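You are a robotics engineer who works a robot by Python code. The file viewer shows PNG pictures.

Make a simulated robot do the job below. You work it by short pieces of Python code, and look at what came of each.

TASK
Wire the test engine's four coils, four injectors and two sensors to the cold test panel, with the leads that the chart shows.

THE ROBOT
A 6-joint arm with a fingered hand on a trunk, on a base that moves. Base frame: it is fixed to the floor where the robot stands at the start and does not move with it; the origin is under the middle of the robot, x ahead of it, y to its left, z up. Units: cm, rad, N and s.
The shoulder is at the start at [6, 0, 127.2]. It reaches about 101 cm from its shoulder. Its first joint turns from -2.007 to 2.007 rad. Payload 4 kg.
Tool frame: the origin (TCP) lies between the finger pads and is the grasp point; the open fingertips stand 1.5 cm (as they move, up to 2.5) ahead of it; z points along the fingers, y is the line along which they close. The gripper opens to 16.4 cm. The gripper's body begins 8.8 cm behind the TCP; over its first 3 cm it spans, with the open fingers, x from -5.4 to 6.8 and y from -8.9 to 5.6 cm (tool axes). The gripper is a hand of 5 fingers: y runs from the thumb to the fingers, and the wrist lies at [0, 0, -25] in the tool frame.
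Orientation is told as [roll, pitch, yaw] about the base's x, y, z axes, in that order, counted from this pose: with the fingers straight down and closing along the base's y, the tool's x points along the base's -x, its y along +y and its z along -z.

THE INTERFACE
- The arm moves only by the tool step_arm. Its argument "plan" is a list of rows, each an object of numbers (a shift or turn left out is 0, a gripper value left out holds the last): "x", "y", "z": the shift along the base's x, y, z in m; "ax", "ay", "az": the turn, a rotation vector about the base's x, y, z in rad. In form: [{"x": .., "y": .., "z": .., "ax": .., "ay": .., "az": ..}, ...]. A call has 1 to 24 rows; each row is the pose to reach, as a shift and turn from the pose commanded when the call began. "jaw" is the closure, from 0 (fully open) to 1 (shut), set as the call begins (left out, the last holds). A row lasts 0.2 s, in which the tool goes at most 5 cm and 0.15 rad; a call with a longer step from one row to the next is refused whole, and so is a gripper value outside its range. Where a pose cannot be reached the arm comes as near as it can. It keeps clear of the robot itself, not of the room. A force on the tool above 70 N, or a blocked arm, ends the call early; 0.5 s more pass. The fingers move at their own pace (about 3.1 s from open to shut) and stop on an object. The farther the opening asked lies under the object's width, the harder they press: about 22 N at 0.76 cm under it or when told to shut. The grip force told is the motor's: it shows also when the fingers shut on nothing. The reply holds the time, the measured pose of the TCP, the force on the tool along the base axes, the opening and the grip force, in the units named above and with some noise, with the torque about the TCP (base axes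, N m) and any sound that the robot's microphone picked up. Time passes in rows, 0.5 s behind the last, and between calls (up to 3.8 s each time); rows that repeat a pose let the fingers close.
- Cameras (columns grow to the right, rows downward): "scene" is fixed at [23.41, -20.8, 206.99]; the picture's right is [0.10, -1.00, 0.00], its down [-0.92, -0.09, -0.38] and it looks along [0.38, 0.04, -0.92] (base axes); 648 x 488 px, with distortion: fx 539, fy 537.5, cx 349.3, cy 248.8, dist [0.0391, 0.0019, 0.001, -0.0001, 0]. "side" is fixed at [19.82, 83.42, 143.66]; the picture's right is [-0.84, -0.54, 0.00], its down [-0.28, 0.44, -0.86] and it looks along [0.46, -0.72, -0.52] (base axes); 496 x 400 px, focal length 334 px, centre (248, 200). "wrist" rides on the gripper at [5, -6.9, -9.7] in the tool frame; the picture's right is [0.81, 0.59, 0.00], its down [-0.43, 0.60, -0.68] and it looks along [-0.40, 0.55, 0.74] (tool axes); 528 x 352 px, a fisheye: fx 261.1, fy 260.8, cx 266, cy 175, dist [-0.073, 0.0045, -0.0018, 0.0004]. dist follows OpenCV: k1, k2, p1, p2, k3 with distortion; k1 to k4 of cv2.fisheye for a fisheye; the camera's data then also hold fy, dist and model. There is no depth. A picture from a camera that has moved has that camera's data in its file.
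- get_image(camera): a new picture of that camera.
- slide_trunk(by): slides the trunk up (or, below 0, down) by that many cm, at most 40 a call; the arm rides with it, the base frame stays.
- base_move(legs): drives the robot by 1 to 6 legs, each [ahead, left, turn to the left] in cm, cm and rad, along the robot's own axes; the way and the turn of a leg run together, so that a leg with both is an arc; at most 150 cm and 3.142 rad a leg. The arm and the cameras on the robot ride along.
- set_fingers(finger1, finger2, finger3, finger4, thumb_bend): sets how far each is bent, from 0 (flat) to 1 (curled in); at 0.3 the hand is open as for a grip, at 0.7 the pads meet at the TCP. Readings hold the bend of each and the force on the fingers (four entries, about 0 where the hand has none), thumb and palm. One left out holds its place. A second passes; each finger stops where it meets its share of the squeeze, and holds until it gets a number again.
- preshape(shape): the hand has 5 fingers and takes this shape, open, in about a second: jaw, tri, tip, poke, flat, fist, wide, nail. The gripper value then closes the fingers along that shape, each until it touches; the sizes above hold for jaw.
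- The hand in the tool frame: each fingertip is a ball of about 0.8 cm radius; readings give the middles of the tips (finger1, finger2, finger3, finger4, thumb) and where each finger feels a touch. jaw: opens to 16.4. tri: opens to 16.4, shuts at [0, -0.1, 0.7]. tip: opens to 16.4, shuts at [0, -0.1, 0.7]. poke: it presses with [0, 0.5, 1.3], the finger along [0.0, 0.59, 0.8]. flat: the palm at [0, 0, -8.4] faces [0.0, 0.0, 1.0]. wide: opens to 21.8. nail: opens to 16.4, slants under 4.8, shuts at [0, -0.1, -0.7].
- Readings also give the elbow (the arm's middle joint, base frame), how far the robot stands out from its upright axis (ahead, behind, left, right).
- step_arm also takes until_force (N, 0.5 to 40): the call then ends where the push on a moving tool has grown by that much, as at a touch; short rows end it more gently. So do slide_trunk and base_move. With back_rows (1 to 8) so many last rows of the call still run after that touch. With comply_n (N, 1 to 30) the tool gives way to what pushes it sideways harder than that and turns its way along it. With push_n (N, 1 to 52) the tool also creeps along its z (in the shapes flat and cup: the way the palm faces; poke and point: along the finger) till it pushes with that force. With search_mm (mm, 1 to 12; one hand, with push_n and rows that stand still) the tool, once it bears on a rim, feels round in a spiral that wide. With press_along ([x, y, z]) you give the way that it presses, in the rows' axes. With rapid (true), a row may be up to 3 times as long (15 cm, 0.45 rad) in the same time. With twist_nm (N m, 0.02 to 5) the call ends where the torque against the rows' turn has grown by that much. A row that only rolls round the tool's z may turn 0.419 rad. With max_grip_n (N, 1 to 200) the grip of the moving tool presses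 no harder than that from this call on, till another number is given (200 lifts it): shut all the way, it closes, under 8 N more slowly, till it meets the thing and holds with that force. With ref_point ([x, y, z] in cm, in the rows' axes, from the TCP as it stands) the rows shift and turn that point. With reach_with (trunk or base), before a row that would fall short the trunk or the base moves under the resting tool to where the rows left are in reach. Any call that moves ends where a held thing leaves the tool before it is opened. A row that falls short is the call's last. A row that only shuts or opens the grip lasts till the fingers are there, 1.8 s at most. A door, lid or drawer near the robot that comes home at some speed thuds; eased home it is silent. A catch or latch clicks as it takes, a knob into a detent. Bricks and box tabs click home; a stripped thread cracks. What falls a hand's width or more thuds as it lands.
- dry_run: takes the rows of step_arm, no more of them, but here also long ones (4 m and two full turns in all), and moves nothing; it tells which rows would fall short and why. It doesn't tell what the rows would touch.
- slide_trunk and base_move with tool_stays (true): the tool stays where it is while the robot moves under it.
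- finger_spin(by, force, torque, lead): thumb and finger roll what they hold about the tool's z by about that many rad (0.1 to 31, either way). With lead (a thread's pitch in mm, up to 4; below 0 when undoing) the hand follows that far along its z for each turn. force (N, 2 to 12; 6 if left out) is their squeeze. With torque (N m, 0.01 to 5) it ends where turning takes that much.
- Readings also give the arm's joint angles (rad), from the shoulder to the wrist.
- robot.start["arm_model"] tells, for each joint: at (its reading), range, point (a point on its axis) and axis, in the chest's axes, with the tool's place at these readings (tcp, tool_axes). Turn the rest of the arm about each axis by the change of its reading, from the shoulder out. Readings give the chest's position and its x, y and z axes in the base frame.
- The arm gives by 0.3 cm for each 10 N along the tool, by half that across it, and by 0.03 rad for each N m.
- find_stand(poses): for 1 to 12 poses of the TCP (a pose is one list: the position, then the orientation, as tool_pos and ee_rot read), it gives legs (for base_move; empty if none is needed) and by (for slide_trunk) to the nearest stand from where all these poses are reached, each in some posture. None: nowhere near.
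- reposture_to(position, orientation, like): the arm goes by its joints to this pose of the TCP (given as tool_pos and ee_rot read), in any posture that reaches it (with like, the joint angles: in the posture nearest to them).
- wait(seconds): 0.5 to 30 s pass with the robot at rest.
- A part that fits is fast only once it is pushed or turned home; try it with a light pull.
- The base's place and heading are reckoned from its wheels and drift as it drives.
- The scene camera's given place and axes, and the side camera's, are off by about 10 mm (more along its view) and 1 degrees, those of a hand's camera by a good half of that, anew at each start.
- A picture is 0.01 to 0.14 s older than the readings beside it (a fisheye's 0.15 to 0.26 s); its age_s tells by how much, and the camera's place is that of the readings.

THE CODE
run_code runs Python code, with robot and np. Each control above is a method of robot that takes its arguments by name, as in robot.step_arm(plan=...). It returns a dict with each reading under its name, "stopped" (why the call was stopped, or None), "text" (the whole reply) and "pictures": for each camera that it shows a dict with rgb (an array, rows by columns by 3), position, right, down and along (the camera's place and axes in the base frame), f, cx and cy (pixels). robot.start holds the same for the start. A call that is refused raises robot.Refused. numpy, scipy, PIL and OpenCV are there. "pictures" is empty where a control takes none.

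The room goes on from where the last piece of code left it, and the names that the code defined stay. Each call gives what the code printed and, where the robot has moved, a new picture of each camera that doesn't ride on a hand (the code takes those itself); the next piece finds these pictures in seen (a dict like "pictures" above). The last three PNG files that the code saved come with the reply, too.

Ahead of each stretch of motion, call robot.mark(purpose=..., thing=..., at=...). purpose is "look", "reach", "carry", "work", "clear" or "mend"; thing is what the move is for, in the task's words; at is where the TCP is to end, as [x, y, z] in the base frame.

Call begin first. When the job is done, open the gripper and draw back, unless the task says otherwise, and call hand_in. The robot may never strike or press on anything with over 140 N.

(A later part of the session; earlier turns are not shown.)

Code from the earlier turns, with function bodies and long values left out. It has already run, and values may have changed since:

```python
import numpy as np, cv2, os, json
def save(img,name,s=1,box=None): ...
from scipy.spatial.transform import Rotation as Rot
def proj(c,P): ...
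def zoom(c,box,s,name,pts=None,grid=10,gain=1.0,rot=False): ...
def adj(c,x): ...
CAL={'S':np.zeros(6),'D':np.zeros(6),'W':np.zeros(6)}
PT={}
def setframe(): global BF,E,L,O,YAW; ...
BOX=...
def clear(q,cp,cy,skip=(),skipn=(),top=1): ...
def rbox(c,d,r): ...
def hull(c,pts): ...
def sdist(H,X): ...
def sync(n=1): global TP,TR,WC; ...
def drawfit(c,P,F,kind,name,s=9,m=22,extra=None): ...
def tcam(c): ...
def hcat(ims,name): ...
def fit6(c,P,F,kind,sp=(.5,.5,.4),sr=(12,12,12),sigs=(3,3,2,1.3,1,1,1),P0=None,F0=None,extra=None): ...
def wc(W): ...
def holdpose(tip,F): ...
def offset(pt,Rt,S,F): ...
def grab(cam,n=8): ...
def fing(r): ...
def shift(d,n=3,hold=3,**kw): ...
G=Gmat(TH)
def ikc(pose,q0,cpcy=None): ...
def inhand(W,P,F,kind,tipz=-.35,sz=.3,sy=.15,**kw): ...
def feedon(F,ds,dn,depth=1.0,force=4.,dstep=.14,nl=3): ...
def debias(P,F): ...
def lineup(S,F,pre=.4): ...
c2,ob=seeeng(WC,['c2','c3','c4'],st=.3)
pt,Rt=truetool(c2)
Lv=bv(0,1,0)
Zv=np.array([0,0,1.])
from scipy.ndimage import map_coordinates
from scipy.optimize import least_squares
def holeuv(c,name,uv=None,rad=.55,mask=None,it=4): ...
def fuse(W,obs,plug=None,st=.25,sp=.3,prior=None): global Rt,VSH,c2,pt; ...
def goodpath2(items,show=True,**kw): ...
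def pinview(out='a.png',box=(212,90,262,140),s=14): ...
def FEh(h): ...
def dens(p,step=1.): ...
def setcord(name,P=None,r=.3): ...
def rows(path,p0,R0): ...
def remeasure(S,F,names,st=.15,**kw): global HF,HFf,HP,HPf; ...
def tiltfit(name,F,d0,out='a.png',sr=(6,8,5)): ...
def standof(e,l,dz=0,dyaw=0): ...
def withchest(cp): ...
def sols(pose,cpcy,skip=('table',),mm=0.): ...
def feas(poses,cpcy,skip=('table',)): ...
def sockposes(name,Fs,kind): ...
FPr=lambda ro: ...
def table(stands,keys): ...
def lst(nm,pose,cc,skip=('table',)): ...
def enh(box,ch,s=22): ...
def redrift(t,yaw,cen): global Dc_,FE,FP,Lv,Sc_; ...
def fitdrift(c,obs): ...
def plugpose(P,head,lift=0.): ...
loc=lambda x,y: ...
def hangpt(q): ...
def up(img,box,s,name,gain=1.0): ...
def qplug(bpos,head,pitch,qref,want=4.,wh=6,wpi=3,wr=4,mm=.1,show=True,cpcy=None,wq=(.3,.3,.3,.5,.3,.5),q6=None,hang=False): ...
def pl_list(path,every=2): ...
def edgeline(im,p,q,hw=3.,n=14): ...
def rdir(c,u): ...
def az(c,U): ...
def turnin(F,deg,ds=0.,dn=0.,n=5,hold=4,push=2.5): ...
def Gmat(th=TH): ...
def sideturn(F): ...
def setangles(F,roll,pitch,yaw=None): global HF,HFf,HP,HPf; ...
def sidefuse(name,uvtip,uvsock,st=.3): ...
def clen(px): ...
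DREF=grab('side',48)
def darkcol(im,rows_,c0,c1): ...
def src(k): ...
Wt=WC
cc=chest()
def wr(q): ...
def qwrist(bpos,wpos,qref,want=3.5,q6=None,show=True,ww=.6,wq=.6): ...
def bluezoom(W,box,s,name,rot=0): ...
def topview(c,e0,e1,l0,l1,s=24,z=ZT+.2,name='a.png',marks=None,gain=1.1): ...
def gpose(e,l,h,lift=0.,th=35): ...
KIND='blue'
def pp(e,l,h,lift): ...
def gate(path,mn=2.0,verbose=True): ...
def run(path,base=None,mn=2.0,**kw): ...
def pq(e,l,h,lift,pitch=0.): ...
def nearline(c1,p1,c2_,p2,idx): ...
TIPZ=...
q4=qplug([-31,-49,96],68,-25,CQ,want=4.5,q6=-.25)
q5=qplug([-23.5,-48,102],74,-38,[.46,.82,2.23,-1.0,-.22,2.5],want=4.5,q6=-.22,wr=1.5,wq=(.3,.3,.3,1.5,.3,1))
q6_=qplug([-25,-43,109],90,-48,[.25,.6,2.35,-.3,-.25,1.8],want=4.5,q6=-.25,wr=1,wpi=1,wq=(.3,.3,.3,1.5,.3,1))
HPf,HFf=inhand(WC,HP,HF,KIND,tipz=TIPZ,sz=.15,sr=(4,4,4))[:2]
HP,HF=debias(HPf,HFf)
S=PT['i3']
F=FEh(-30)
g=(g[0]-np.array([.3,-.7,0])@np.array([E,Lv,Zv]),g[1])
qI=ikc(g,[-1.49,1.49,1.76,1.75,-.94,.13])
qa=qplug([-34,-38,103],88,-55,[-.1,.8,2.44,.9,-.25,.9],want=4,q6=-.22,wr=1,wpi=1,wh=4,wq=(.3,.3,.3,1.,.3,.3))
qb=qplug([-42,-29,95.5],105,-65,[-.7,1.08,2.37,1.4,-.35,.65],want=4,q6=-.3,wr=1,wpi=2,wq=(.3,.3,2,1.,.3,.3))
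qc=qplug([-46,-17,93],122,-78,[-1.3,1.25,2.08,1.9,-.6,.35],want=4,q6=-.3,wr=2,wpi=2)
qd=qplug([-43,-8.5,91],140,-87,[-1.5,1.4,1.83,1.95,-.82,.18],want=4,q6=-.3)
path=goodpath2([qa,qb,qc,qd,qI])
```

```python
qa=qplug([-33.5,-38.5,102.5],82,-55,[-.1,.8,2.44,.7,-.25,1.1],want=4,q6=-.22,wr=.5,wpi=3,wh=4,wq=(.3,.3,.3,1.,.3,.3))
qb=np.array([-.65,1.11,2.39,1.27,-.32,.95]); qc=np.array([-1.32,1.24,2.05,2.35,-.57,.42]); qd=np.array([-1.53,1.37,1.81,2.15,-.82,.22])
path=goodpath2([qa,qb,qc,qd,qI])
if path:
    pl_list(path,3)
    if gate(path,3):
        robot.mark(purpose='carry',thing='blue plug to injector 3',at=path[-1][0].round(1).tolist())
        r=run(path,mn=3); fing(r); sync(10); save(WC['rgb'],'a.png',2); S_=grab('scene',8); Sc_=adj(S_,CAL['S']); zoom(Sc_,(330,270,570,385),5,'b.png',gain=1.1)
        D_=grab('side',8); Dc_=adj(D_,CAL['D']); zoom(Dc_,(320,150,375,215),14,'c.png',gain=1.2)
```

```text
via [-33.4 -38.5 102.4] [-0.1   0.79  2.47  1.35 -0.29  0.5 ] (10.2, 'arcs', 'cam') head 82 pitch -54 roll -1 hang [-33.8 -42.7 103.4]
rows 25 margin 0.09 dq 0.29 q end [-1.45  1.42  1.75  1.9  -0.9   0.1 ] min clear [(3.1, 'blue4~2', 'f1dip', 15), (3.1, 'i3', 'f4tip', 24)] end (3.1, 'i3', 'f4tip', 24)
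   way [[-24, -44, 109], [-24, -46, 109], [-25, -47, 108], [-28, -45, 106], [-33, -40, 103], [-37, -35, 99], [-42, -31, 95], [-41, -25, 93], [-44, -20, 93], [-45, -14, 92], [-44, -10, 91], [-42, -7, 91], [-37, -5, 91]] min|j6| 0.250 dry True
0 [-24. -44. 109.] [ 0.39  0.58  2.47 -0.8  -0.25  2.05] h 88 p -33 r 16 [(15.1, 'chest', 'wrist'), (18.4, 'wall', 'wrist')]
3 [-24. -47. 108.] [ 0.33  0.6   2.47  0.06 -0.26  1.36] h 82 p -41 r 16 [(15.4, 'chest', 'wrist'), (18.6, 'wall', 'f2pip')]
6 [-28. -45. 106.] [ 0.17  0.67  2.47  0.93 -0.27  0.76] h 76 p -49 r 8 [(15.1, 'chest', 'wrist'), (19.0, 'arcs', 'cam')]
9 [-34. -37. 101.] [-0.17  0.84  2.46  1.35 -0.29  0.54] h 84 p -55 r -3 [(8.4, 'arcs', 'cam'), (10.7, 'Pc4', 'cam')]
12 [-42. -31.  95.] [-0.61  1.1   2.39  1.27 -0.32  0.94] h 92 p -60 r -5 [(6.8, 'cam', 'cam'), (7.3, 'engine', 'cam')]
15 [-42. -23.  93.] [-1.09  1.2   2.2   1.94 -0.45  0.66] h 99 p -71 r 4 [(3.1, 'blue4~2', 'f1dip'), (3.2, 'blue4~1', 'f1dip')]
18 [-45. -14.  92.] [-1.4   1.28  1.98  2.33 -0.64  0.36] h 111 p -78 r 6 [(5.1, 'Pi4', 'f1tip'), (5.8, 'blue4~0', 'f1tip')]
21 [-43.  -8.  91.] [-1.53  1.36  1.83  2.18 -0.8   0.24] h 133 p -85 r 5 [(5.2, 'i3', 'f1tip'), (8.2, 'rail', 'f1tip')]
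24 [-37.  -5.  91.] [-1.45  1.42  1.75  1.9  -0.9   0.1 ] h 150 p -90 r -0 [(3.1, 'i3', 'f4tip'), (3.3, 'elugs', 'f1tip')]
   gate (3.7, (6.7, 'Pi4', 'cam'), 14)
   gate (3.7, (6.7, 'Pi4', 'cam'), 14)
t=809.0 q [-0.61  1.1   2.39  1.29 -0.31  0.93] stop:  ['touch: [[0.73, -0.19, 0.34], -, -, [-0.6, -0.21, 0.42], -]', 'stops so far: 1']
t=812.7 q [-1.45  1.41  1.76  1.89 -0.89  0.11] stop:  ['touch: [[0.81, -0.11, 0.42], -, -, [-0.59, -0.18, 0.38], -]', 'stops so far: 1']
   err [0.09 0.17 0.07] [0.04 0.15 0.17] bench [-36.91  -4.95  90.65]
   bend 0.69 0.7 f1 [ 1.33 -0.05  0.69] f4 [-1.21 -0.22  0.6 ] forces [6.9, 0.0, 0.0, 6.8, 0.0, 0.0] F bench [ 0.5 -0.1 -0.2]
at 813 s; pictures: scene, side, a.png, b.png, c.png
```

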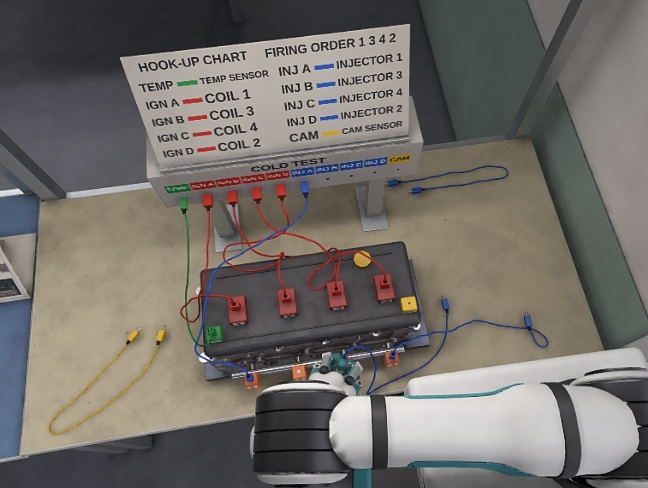

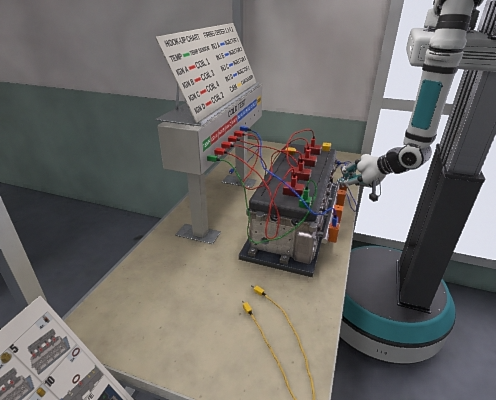

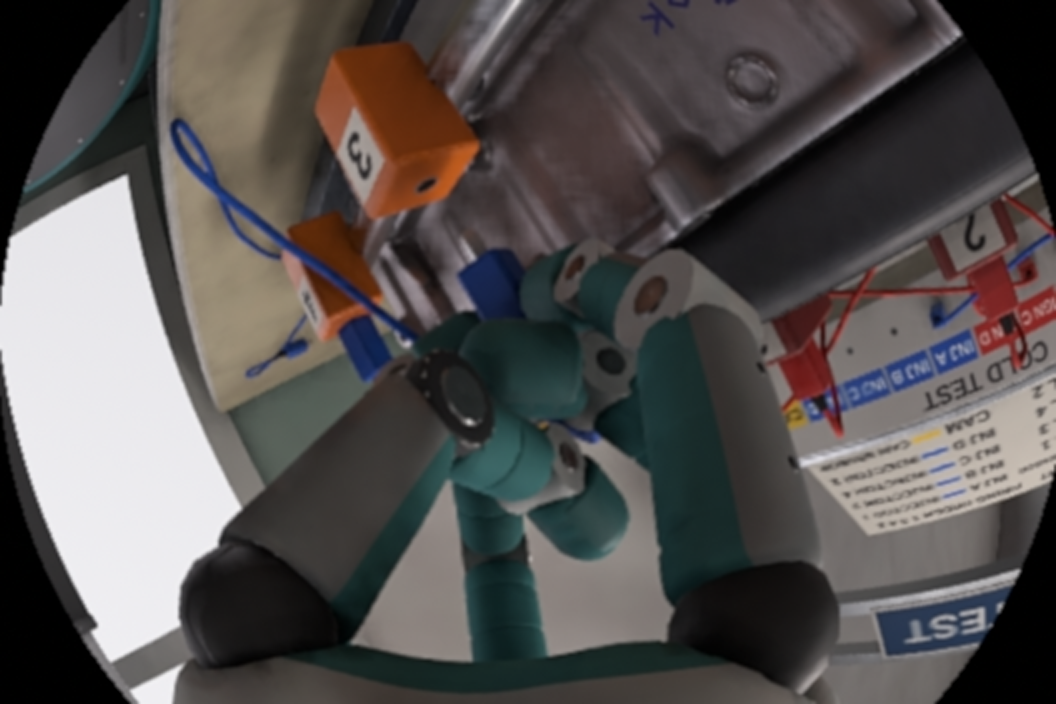

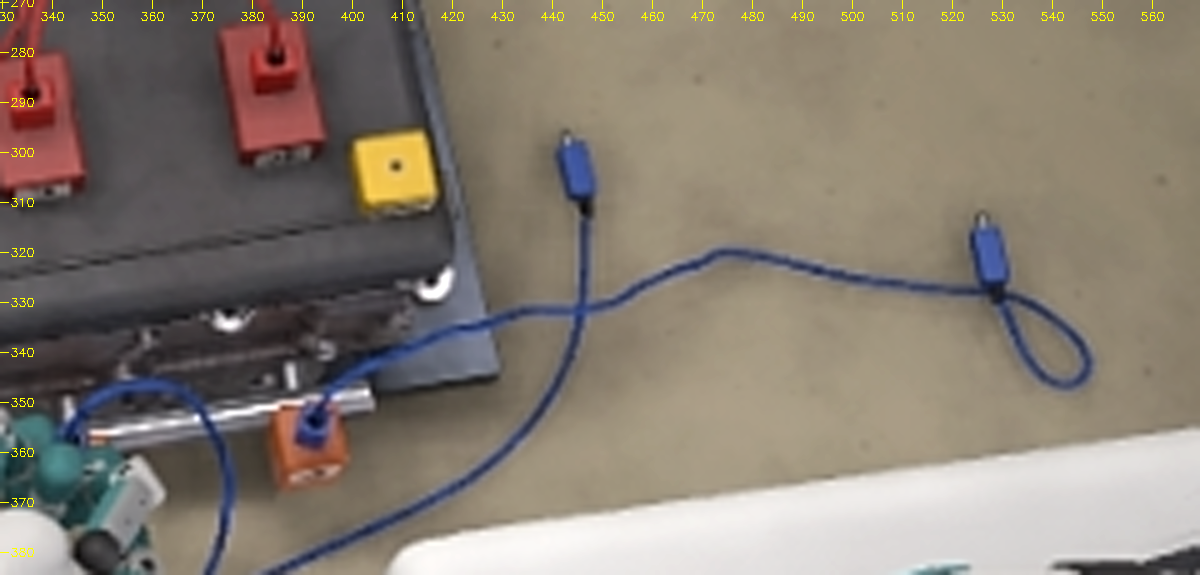

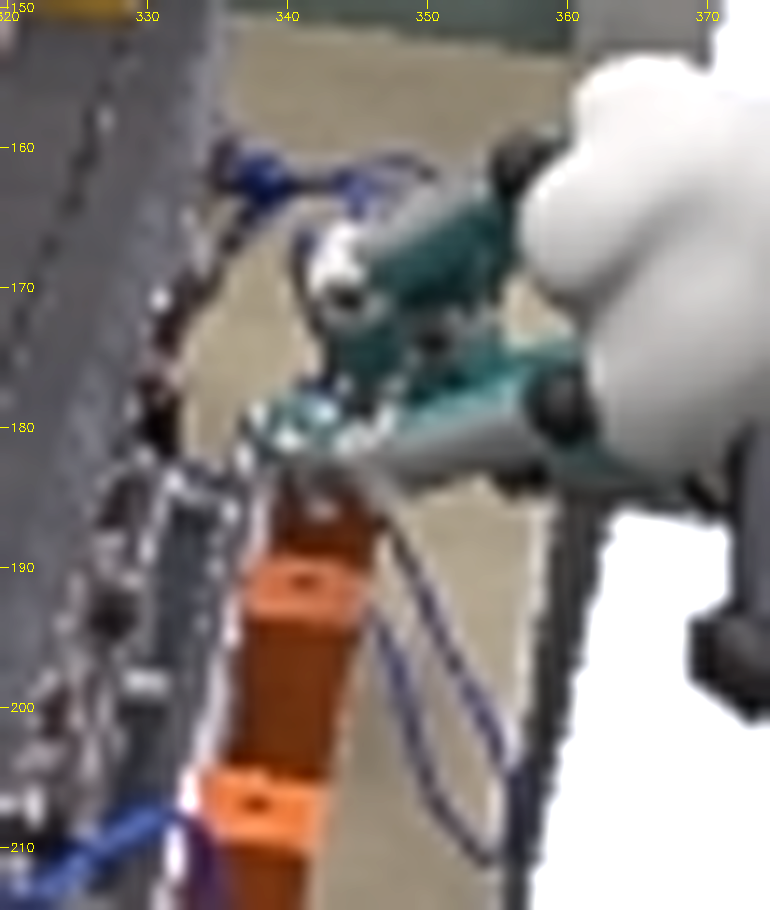

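```python
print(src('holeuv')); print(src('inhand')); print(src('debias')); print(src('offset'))
VSH=np.array([.3,-.7,0.]); fuse(WC,{},st=.1)
HPf,HFf=inhand(WC,HP,HF,KIND,tipz=TIPZ,sz=.15,sr=(4,4,4))[:2]; HP,HF=debias(HPf,HFf); drawfit(tcam(WC),HPf,HFf,KIND,'a.png',8)
ob={'i3':holeuv(c2,'i3',np.array([213.2,92.5]))}; print(ob,proj(c2,S))
fuse(WC,ob); offset(pt,Rt,S,F); sideturn(F)
zoom(Dc_,(333,176,351,196),40,'b.png',gain=1.2); print(proj(Dc_,[S,pt+Rt@(HP+HF[:,0]*2.25)]))
```

```text
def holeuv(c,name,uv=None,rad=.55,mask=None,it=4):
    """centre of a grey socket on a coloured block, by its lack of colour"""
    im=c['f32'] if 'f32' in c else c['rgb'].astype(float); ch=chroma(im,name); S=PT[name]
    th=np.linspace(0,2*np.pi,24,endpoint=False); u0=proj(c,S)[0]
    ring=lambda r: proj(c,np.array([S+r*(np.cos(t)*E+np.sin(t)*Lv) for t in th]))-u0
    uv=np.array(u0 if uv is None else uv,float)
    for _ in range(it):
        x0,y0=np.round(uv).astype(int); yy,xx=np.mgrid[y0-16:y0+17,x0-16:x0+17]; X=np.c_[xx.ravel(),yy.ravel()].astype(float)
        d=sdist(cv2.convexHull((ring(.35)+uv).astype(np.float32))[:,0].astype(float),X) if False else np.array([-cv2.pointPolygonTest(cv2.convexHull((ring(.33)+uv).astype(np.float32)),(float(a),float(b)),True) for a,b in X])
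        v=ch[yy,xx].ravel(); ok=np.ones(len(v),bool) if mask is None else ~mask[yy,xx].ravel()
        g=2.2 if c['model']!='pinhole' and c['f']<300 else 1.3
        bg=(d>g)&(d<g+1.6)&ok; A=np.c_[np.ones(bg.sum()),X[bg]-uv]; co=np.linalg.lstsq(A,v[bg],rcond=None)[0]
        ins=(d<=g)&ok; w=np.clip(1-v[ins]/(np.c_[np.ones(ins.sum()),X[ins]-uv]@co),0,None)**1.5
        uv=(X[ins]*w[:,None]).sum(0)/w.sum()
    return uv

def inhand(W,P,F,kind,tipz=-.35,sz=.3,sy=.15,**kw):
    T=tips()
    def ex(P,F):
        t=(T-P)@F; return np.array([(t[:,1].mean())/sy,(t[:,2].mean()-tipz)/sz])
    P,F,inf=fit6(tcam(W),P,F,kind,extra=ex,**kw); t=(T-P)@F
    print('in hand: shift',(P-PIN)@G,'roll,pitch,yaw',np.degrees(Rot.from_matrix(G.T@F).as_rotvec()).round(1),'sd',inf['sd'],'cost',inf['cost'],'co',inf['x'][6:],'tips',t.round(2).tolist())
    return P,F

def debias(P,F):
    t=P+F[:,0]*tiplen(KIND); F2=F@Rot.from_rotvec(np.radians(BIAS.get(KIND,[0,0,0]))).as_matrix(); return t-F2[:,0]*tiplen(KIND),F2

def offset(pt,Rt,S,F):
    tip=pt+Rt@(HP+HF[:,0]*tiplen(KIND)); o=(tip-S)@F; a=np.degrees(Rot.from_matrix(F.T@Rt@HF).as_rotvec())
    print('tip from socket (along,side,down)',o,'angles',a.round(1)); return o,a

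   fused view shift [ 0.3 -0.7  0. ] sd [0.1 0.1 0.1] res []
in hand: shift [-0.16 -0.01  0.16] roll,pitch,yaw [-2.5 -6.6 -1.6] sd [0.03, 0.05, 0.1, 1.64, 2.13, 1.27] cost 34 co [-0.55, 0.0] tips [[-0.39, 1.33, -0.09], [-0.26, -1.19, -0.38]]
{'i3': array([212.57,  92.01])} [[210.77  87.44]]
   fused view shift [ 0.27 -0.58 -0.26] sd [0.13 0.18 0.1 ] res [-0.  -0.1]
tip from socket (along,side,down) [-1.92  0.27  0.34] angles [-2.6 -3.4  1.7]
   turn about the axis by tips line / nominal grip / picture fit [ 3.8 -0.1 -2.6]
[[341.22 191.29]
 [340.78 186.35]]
at 813 s; pictures: a.png, b.png
```

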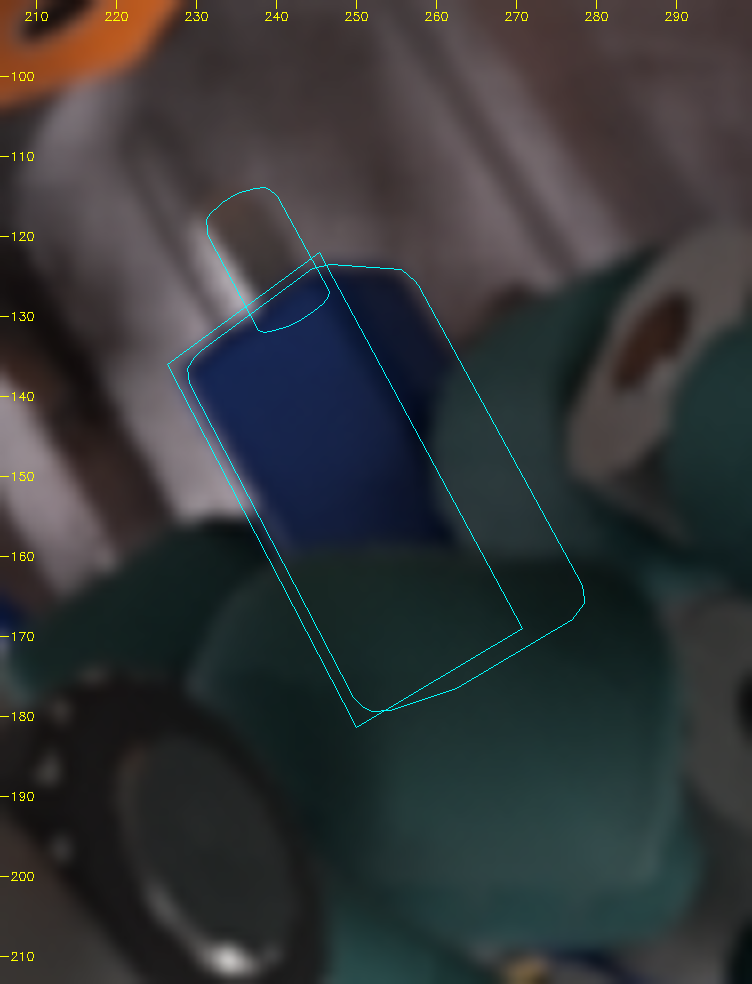

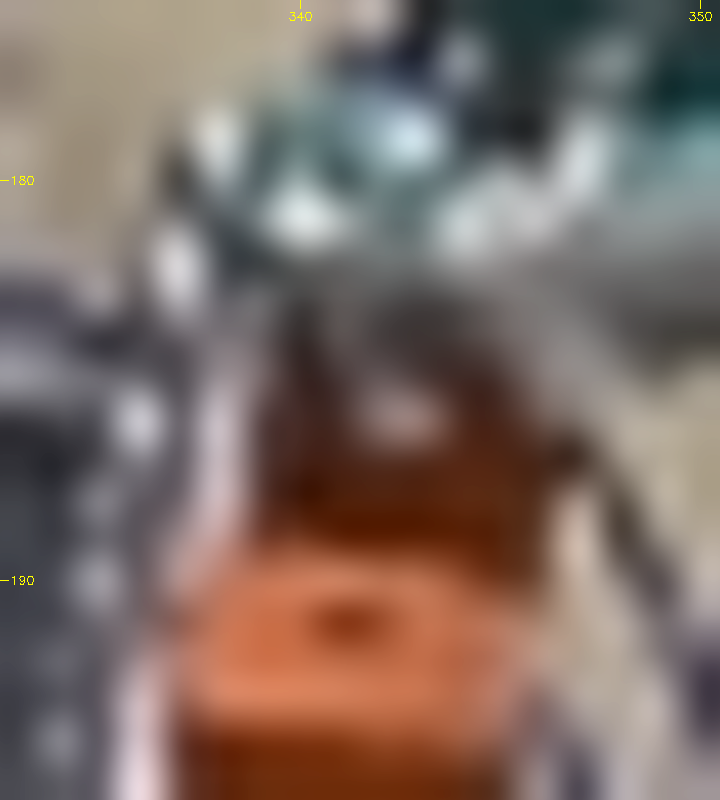

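```python
o_,a_=sidefuse('i3',(342.45,186.3),(341.3,191.1))
# keep the hand's attitude nearly as it is: average the picture fits of the plug's angles
print(np.degrees(Rot.from_matrix(G.T@HF).as_rotvec()).round(1))
robot.mark(purpose='carry',thing='blue plug into injector 3',at=(TP+F[:,0]*2).round(1).tolist())
r=lineup(S,F,.55); sync(10); fuse(WC,{},st=.1); print(proj(c2,S)); pinview('a.png')
D_=grab('side',10); Dc_=adj(D_,CAL['D']); zoom(Dc_,(333,176,351,196),40,'b.png',gain=1.2); print(proj(Dc_,[S,pt+Rt@(HP+HF[:,0]*2.25)]))
```

```text
fused view shift [-0.16  0.    0.06] sd [0.08 0.11 0.06] res [ 0.2 -0.1 -1.4  0.1]
tip from socket (along,side,down) [-2.24  0.56 -0.31] angles [-2.6 -3.4  1.7]
[-2.5 -6.6 -1.6]
   gate (4.8, (6.8, 'i2', 'cam'), 3)
t=813.9 q [-1.4   1.42  1.74  1.92 -0.83  0.06] stop:  ['touch: [[0.82, -0.08, 0.42], -, -, [-0.61, -0.24, 0.4], -]', 'stops so far: 1']
   err [-0.04  0.08 -0.13] [-0.1   0.33 -0.12] bench [-36.72  -5.49  88.87]
   bend 0.69 0.7 f1 [ 1.33 -0.05  0.69] f4 [-1.21 -0.22  0.6 ] forces [6.9, 0.0, 0.1, 6.9, 0.0, 0.0] F bench [-0.3  0.5  1. ]
   fused view shift [-0.16  0.    0.06] sd [0.1 0.1 0.1] res []
[[231.96 110.75]]
[[341.22 191.29]
 [341.5  190.4 ]]
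at 814 s; pictures: scene, side, a.png, b.png
```

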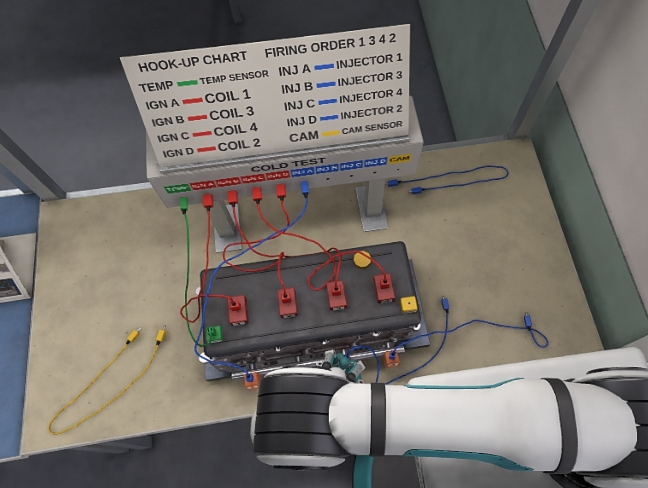

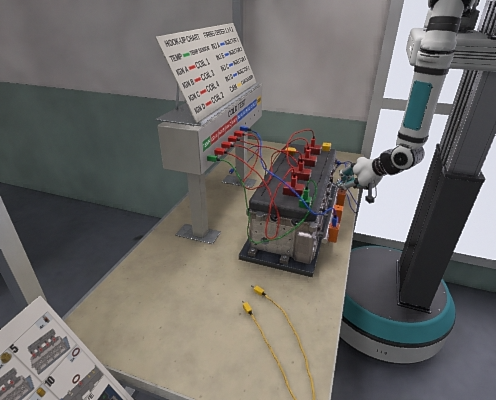

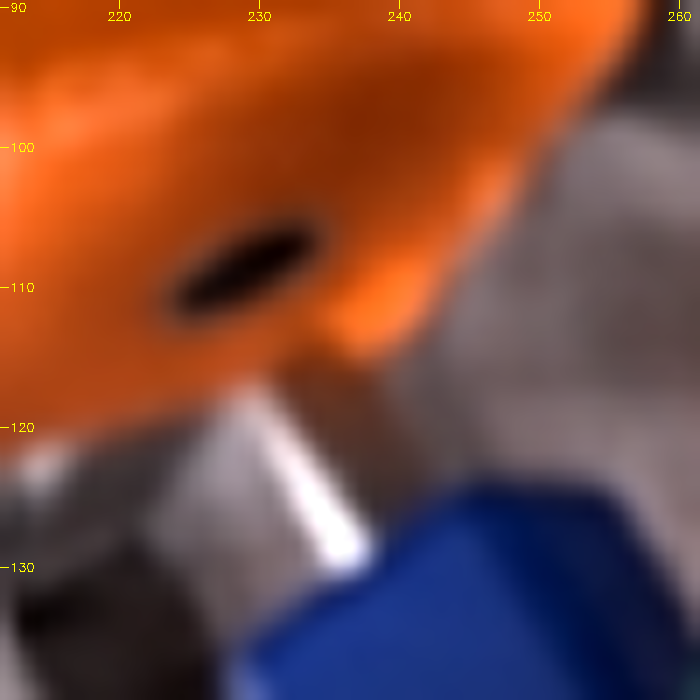

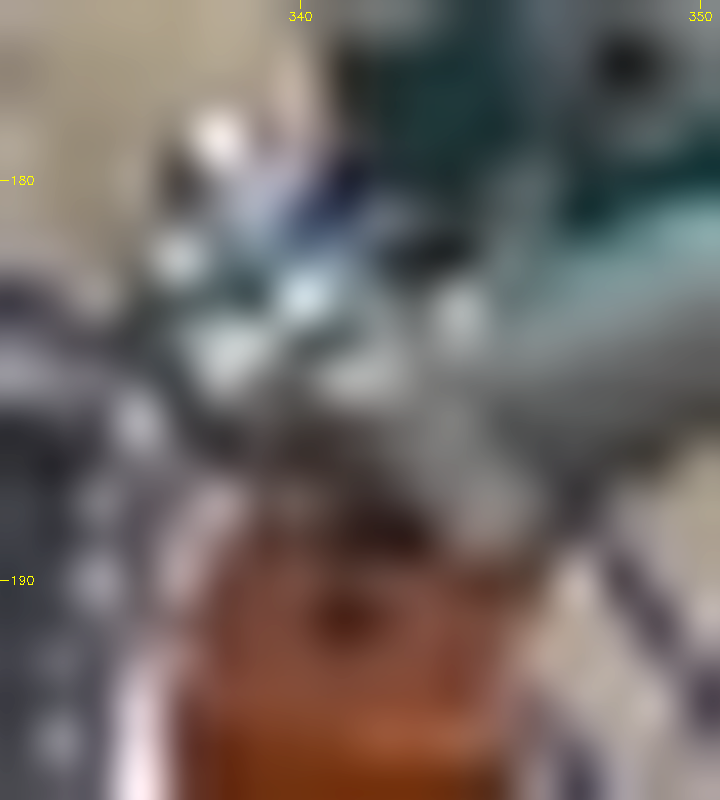

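```python
D_=grab('side',30); Dc_=adj(D_,CAL['D'])
a=D_['f32'][178:198,333:350]; b=DREF['f32'][178:198,333:350]
big=lambda x,k=1.:cv2.resize(np.clip(x*k,0,255).astype(np.uint8),None,fx=28,fy=28,interpolation=cv2.INTER_NEAREST)
sat=lambda x:np.dstack([np.clip(x[...,2]/(x[...,0]+1)*255,0,255)]*3)
hcat([big(a,1.4),big(sat(a)),big(b,1.1)],'a.png')
zoom(WC,(150,15,270,135),8,'b.png',gain=1.4); zoom(Wt,(195,35,290,135),9,'c.png',gain=1.4)
```

```text
at 814 s; pictures: a.png, b.png, c.png
```

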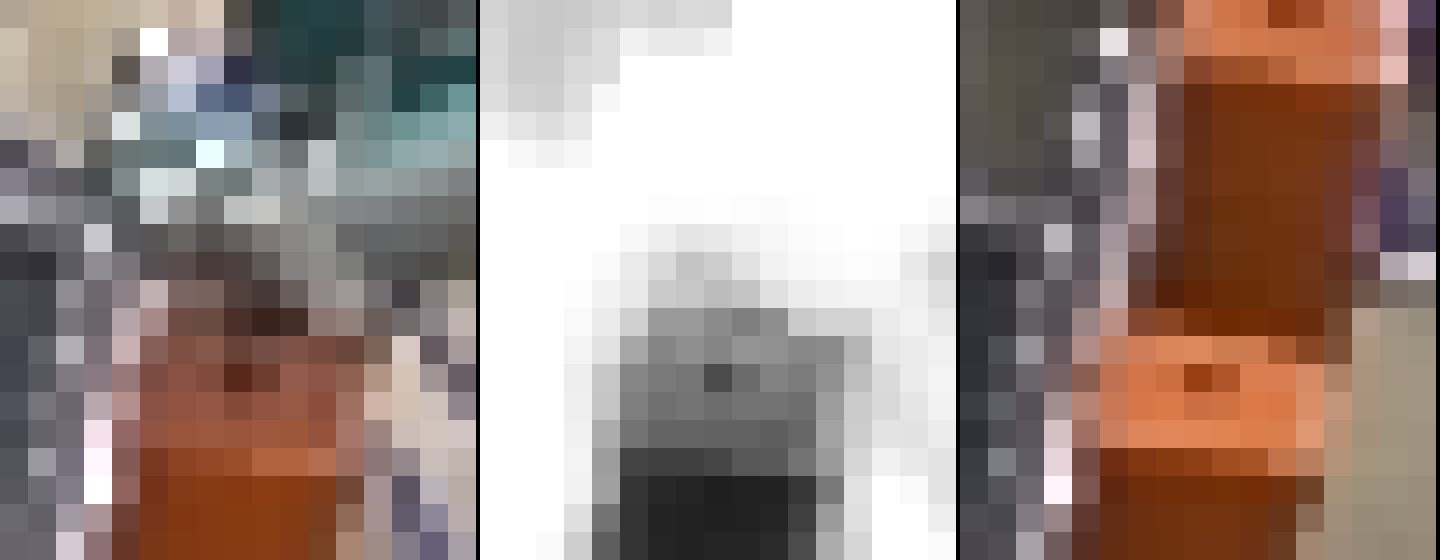

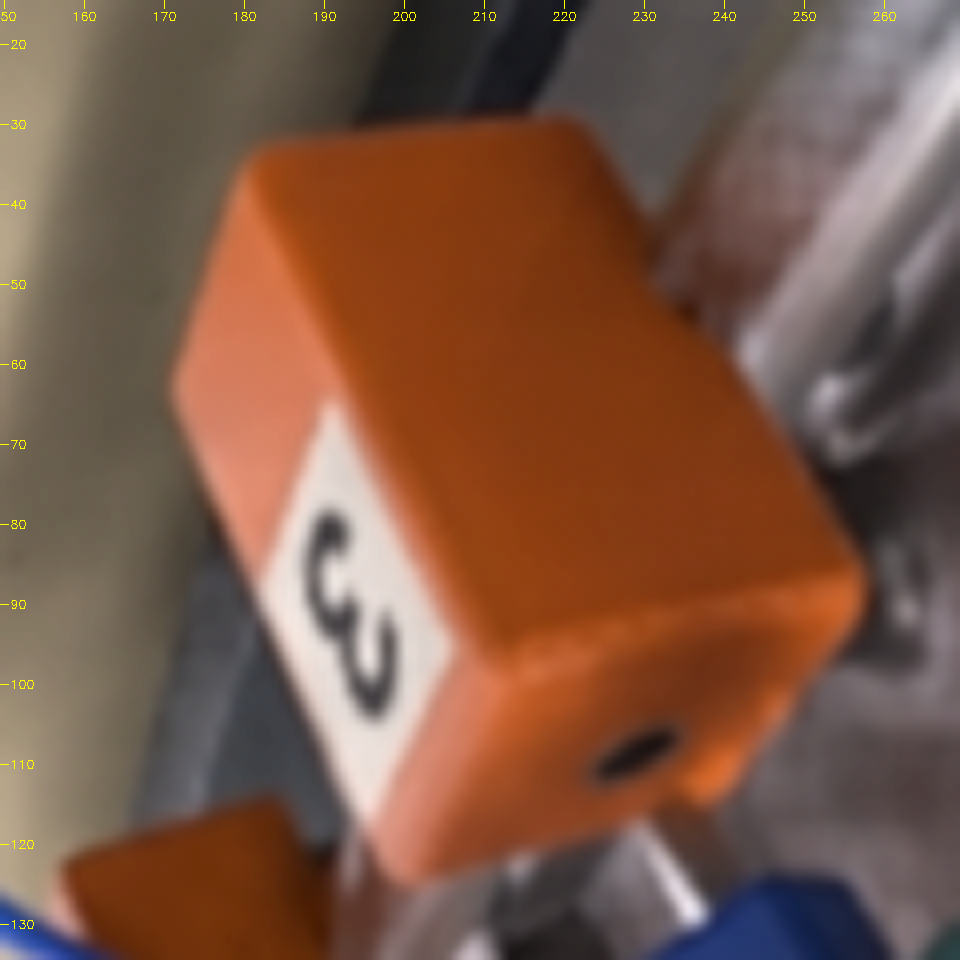

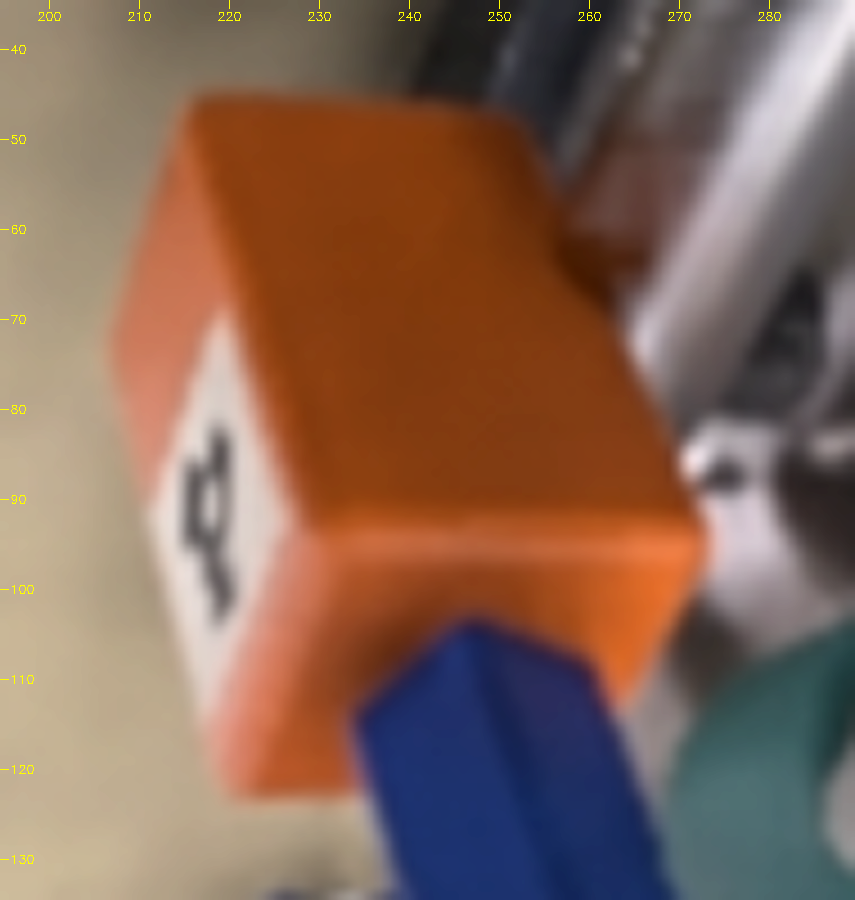

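```python
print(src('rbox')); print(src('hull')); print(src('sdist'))
def orange(im): 
    im=im.astype(float); return (im[...,0]-im[...,2])
def boxedges(c,H,skip=None,rng=4,sp=1.5):
    im=c['f32']; H=np.array(H); out=[]
    per=np.r_[H,H[:1]]; d=np.linalg.norm(np.diff(per,axis=0),axis=1); s=np.r_[0,np.cumsum(d)]; cen=H.mean(0)
    for u in np.arange(0,s[-1],sp):
        i=np.searchsorted(s,u,'right')-1
        if d[i]<6: continue
        f=(u-s[i])/d[i]
        if min(f,1-f)*d[i]<2: continue
        p=per[i]+(per[i+1]-per[i])*f; t=(per[i+1]-per[i])/d[i]; n=np.array([t[1],-t[0]]); n*=np.sign(n@(p-cen))
        k=np.arange(-rng-2,rng+2.01,.25); X=p+np.outer(k,n); col=np.array([map_coordinates(im[...,j],[X[:,1],X[:,0]],order=1) for j in range(3)]).T
        ci,co=col[:6].mean(0),col[-6:].mean(0); dv=ci-co
        if ci[0]<ci[2]*1.6 or ci[0]<ci[1]*1.3 or co[0]>co[1]*1.35 or np.linalg.norm(dv)<35 or co[2]>co[0]*1.25: continue
        w=(col-co)@dv/(dv@dv); j=np.where((w[:-1]>=.5)&(w[1:]<.5))[0]
        if len(j)!=1: continue
        j=j[0]; out.append(p+n*(k[j]+.25*(w[j]-.5)/(w[j]-w[j+1])))
    return np.array(out)
Bm=np.array([E,Lv,Zv])
def injhull(c,name,dims,x):
    cc_=dict(c,position=np.array(c['position'])+x@Bm); a,b,h,r,oe=dims
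    pts=rbox(np.array([oe,0,-h/2]),np.array([a,b,h]),r)@Bm+PT[name]; return hull(cc_,pts),cc_
ct=wc(Wt); cn=wc(WC); dims=np.array([2.8,2.8,4.6,.25,0.])
x4=np.array([.27,-.61,-.2]); x3=np.array([.1,-.3,-.2])
def showbox(c,H,pts,name,s=7):
    lo=np.floor(np.min(H,0)-8).astype(int); hi=np.ceil(np.max(H,0)+8).astype(int); lo=np.maximum(lo,0)
    im=cv2.resize(np.clip(c['f32'][lo[1]:hi[1],lo[0]:hi[0]]*1.4,0,255).astype(np.uint8),None,fx=s,fy=s,interpolation=cv2.INTER_CUBIC); f=lambda p:np.round((np.array(p)-lo+.5)*s).astype(np.int32)
    cv2.polylines(im,[f(H)],True,(0,255,255),1)
    for p in pts: cv2.circle(im,tuple(int(v) for v in f(p)),2,(0,255,0),-1)
    return im
hcat([showbox(ct,injhull(ct,'i4',dims,x4)[0],[],''),showbox(cn,injhull(cn,'i3',dims,x3)[0],[],'')],'a.png'); print(BOX['i3'])
```

```text
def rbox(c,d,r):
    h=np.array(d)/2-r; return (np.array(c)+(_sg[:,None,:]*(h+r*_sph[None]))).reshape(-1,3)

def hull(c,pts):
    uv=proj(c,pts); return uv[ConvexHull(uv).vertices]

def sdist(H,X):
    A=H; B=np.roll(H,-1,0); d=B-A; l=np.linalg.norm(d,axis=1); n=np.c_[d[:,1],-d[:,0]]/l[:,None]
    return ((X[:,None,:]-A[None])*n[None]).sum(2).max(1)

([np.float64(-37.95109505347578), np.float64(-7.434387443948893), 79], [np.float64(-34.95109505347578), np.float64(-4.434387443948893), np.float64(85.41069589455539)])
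at 814 s; pictures: a.png
```

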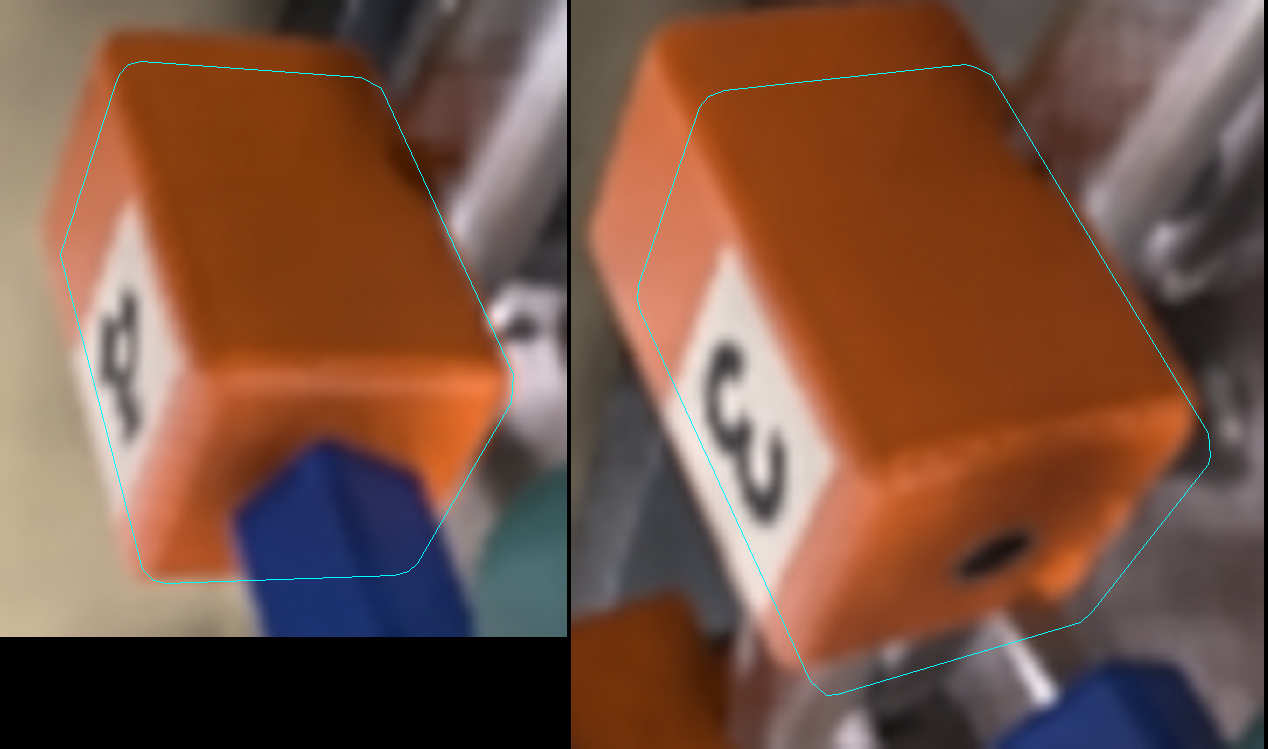

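```python
hole3=holeuv(dict(cn,position=np.array(cn['position'])+x3@Bm),'i3',np.array([228.9,108.7])); print(hole3)
# scale at injector 4 from the seated plug
F4=FEh(-35); c4=dict(ct,position=np.array(ct['position'])+x4@Bm); P0=PT['i4']-F4[:,0]*1.32
o4=fit6(c4,P0,F4,'blue',sp=(.3,.3,.4),sr=(10,1,1)); m4=o4[0]+o4[1][:,0]*1.32; print('plug off',((m4-PT['i4'])@Bm.T).round(2),o4[2]['sd'],o4[2]['x'])
x4p=x4-(m4-PT['i4'])@Bm.T; print('x4 by plug',x4p)
dims=np.array([2.8,2.8,5.1,.2,0.]); x4=x4p.copy(); x3=np.array([.1,-.3,.15])
for it in range(4):
    e4=boxedges(ct,injhull(ct,'i4',dims,x4)[0],rng=5 if it<2 else 3); e3=boxedges(cn,injhull(cn,'i3',dims,x3)[0],rng=5 if it<2 else 3)
    def res(y):
        d=np.array([y[0],y[1],y[2],y[3],y[4]]); H4=injhull(ct,'i4',d,y[5:8])[0]; H3,c3=injhull(cn,'i3',d,y[8:11])
        return np.r_[sdist(H4,e4)/.4,sdist(H3,e3)/.4,(y[5:8]-x4p)/.05,(proj(c3,PT['i3'])[0]-hole3)/.2,(y[3]-.2)/.1,y[4]/.03]
    s_=least_squares(res,np.r_[dims,x4,x3],loss='soft_l1',diff_step=None,x_scale=.1); y=s_.x; dims,x4,x3=y[:5],y[5:8],y[8:11]
print(len(e4),len(e3),'dims',dims.round(2),'x4',x4.round(2),'x3',x3.round(2),'rms',np.sqrt(np.mean(s_.fun**2)).round(2),np.sqrt(np.diag(np.linalg.inv(s_.jac.T@s_.jac))).round(2))
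hcat([showbox(ct,injhull(ct,'i4',dims,x4)[0],e4,''),showbox(cn,injhull(cn,'i3',dims,x3)[0],e3,'')],'a.png')
VSH=x3.copy(); fuse(WC,{},st=.1); HPf,HFf=inhand(WC,HP,HF,KIND,tipz=TIPZ,sz=.15,sr=(4,4,4))[:2]; HP,HF=debias(HPf,HFf); offset(pt,Rt,S,F)
```

```text
[229.02 108.83]
plug off [ 0.02 -0.13 -0.09] [0.03, 0.02, 0.04, 1.14, 0.48, 0.29] [0.09, -0.1, 0.1, -6.72, 0.37, 0.25, -0.78, 0.0]
x4 by plug [ 0.25 -0.48 -0.11]
73 116 dims [ 2.93  2.93  5.09  0.28 -0.02] x4 [ 0.25 -0.52 -0.06] x3 [ 0.35 -0.59 -0.06] rms 1.45 [0.03 0.03 0.04 0.04 0.01 0.03 0.05 0.04 0.04 0.06 0.03]
   fused view shift [ 0.35 -0.59 -0.06] sd [0.1 0.1 0.1] res []
in hand: shift [-0.17 -0.05  0.  ] roll,pitch,yaw [ -3.4 -11.3   0.4] sd [0.04, 0.05, 0.11, 1.55, 1.78, 1.28] cost 35 co [-0.08, 0.0] tips [[-0.31, 1.38, 0.12], [-0.29, -1.15, -0.21]]
tip from socket (along,side,down) [-0.33 -0.16  0.69] angles [-0.6 -4.5  1.8]
at 814 s; pictures: a.png
```

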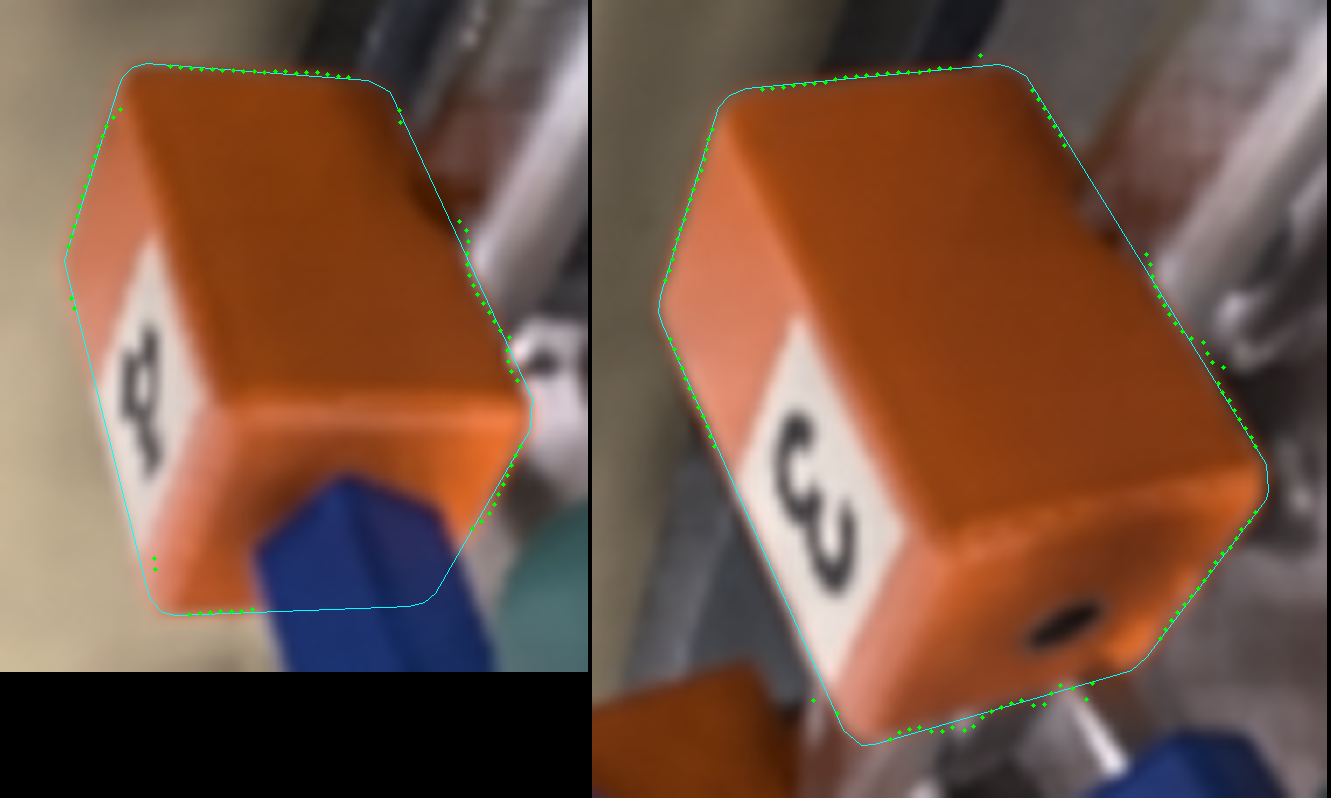

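```python
INJD_=dims.copy()
def injfit(name,hole=None,x0=None,out=None):
    global VSH
    c=wc(WC); x=np.array(VSH if x0 is None else x0,float); pr=x.copy()
    for it in range(4):
        e=boxedges(c,injhull(c,name,INJD_,x)[0],rng=5 if it<2 else 3)
        def res(y):
            H,cc_=injhull(c,name,INJD_,y); r=[sdist(H,e)/.5,(y-pr)/.4]
            if hole is not None: r.append((proj(cc_,PT[name])[0]-hole)/.25)
            return np.concatenate(r)
        x=least_squares(res,x,loss='soft_l1',x_scale=.1).x
    VSH=x; fuse(WC,{},st=.1)
    if out: hcat([showbox(c,injhull(c,name,INJD_,x)[0],e,'')],out)
r=shift(F@np.array([-.12,.16,-.7]),n=2,hold=1); sync(10); injfit('i3'); offset(pt,Rt,S,F); print(proj(c2,S)); pinview('a.png')
D_=grab('side',20); Dc_=adj(D_,CAL['D']); zoom(Dc_,(333,176,351,196),40,'b.png',gain=1.3); print(proj(Dc_,[S,pt+Rt@(HP+HF[:,0]*2.25)]))
```

```text
t=814.6 q [-1.42  1.42  1.74  1.94 -0.83  0.05] stop:  ['touch: [[0.83, -0.12, 0.38], -, -, [-0.57, -0.17, 0.43], -]', 'stops so far: 1']
   bend 0.69 0.7 f1 [ 1.33 -0.05  0.69] f4 [-1.21 -0.22  0.6 ] forces [6.9, 0.0, 0.0, 6.9, 0.1, 0.1] F bench [-0.2  1.1 -0.3]
   bench [-37.27  -5.15  88.99]
   fused view shift [ 0.52 -0.69 -0.13] sd [0.1 0.1 0.1] res []
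tip from socket (along,side,down) [-0.38 -0.14  0.24] angles [-0.8 -4.5  1.8]
[[232.82 108.88]]
[[341.22 191.29]
 [341.06 189.94]]
at 815 s; pictures: scene, side, a.png, b.png
```

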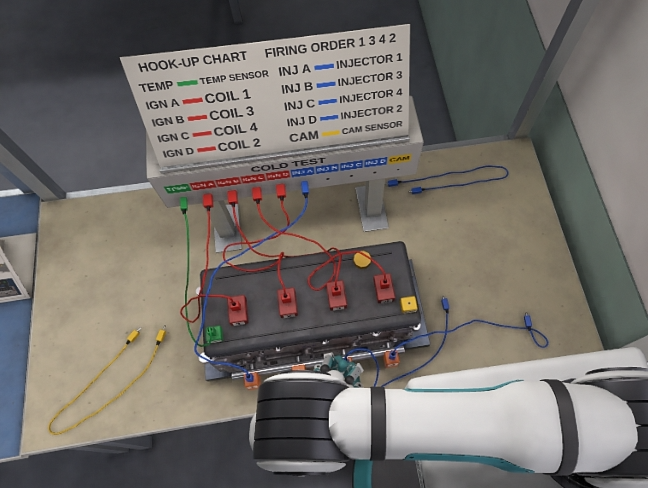

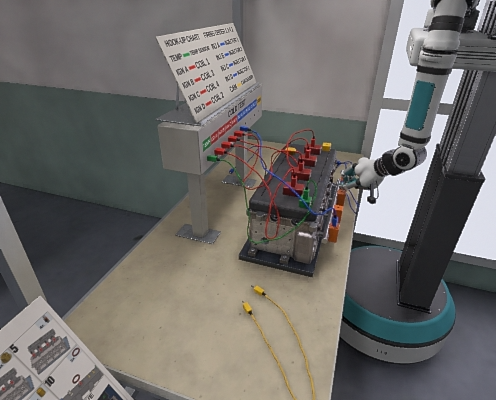

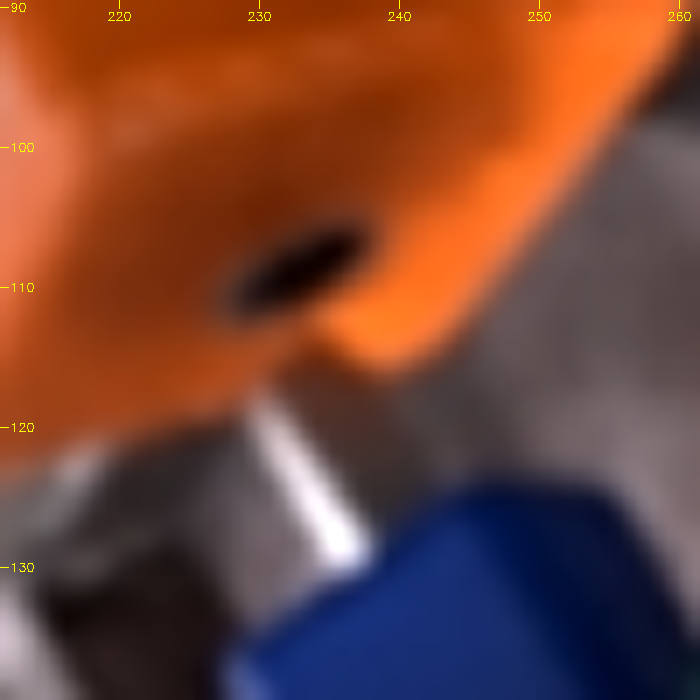

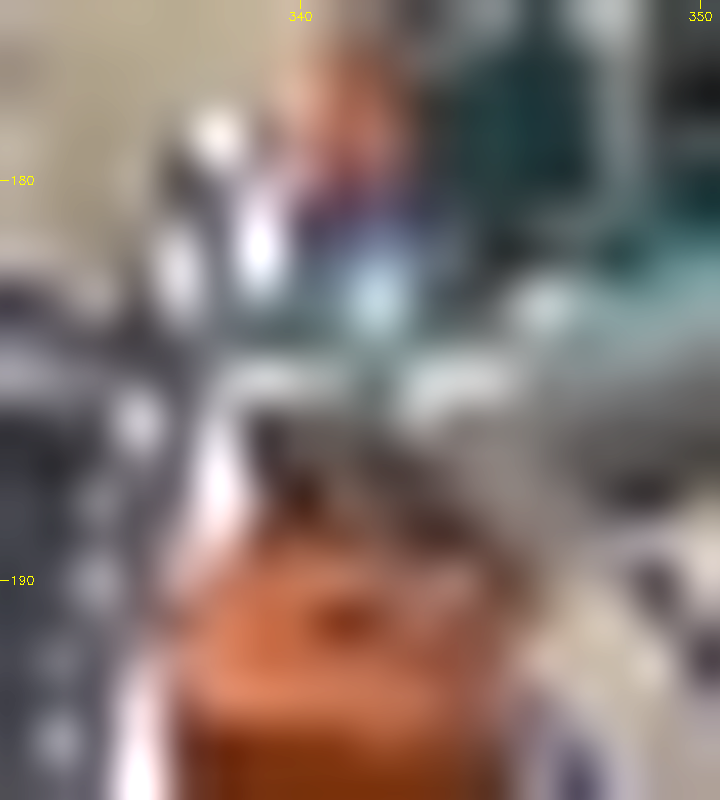

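```python
r=feedon(F,.24,-.08,1.25,4.5,nl=2); sync(10); injfit('i3'); offset(pt,Rt,S,F); print(proj(c2,S)); pinview('a.png')
```

```text
t=816.5 q [-1.41  1.44  1.71  1.94 -0.84  0.04] stop: stopped in row 7: the force on the tool changed by as much as was asked; th ['touch: [[0.75, 0.02, 0.43], -, -, [-0.58, -0.07, 0.29], -]', 'stops so far: 1']
   bend 0.69 0.71 f1 [1.27 0.03 0.72] f4 [-1.05 -0.03  0.57] forces [8.0, 0.1, 0.1, 8.0, 0.1, 0.0] F bench [0.1 0.3 1.8]
   moved [ 0.48  0.19 -0.1 ]
   fused view shift [ 0.4  -0.49 -0.21] sd [0.1 0.1 0.1] res []
tip from socket (along,side,down) [ 0.18  0.15 -0.06] angles [-0.6 -4.5  1.8]
[[236.31 120.43]]
at 816 s; pictures: scene, side, a.png
```

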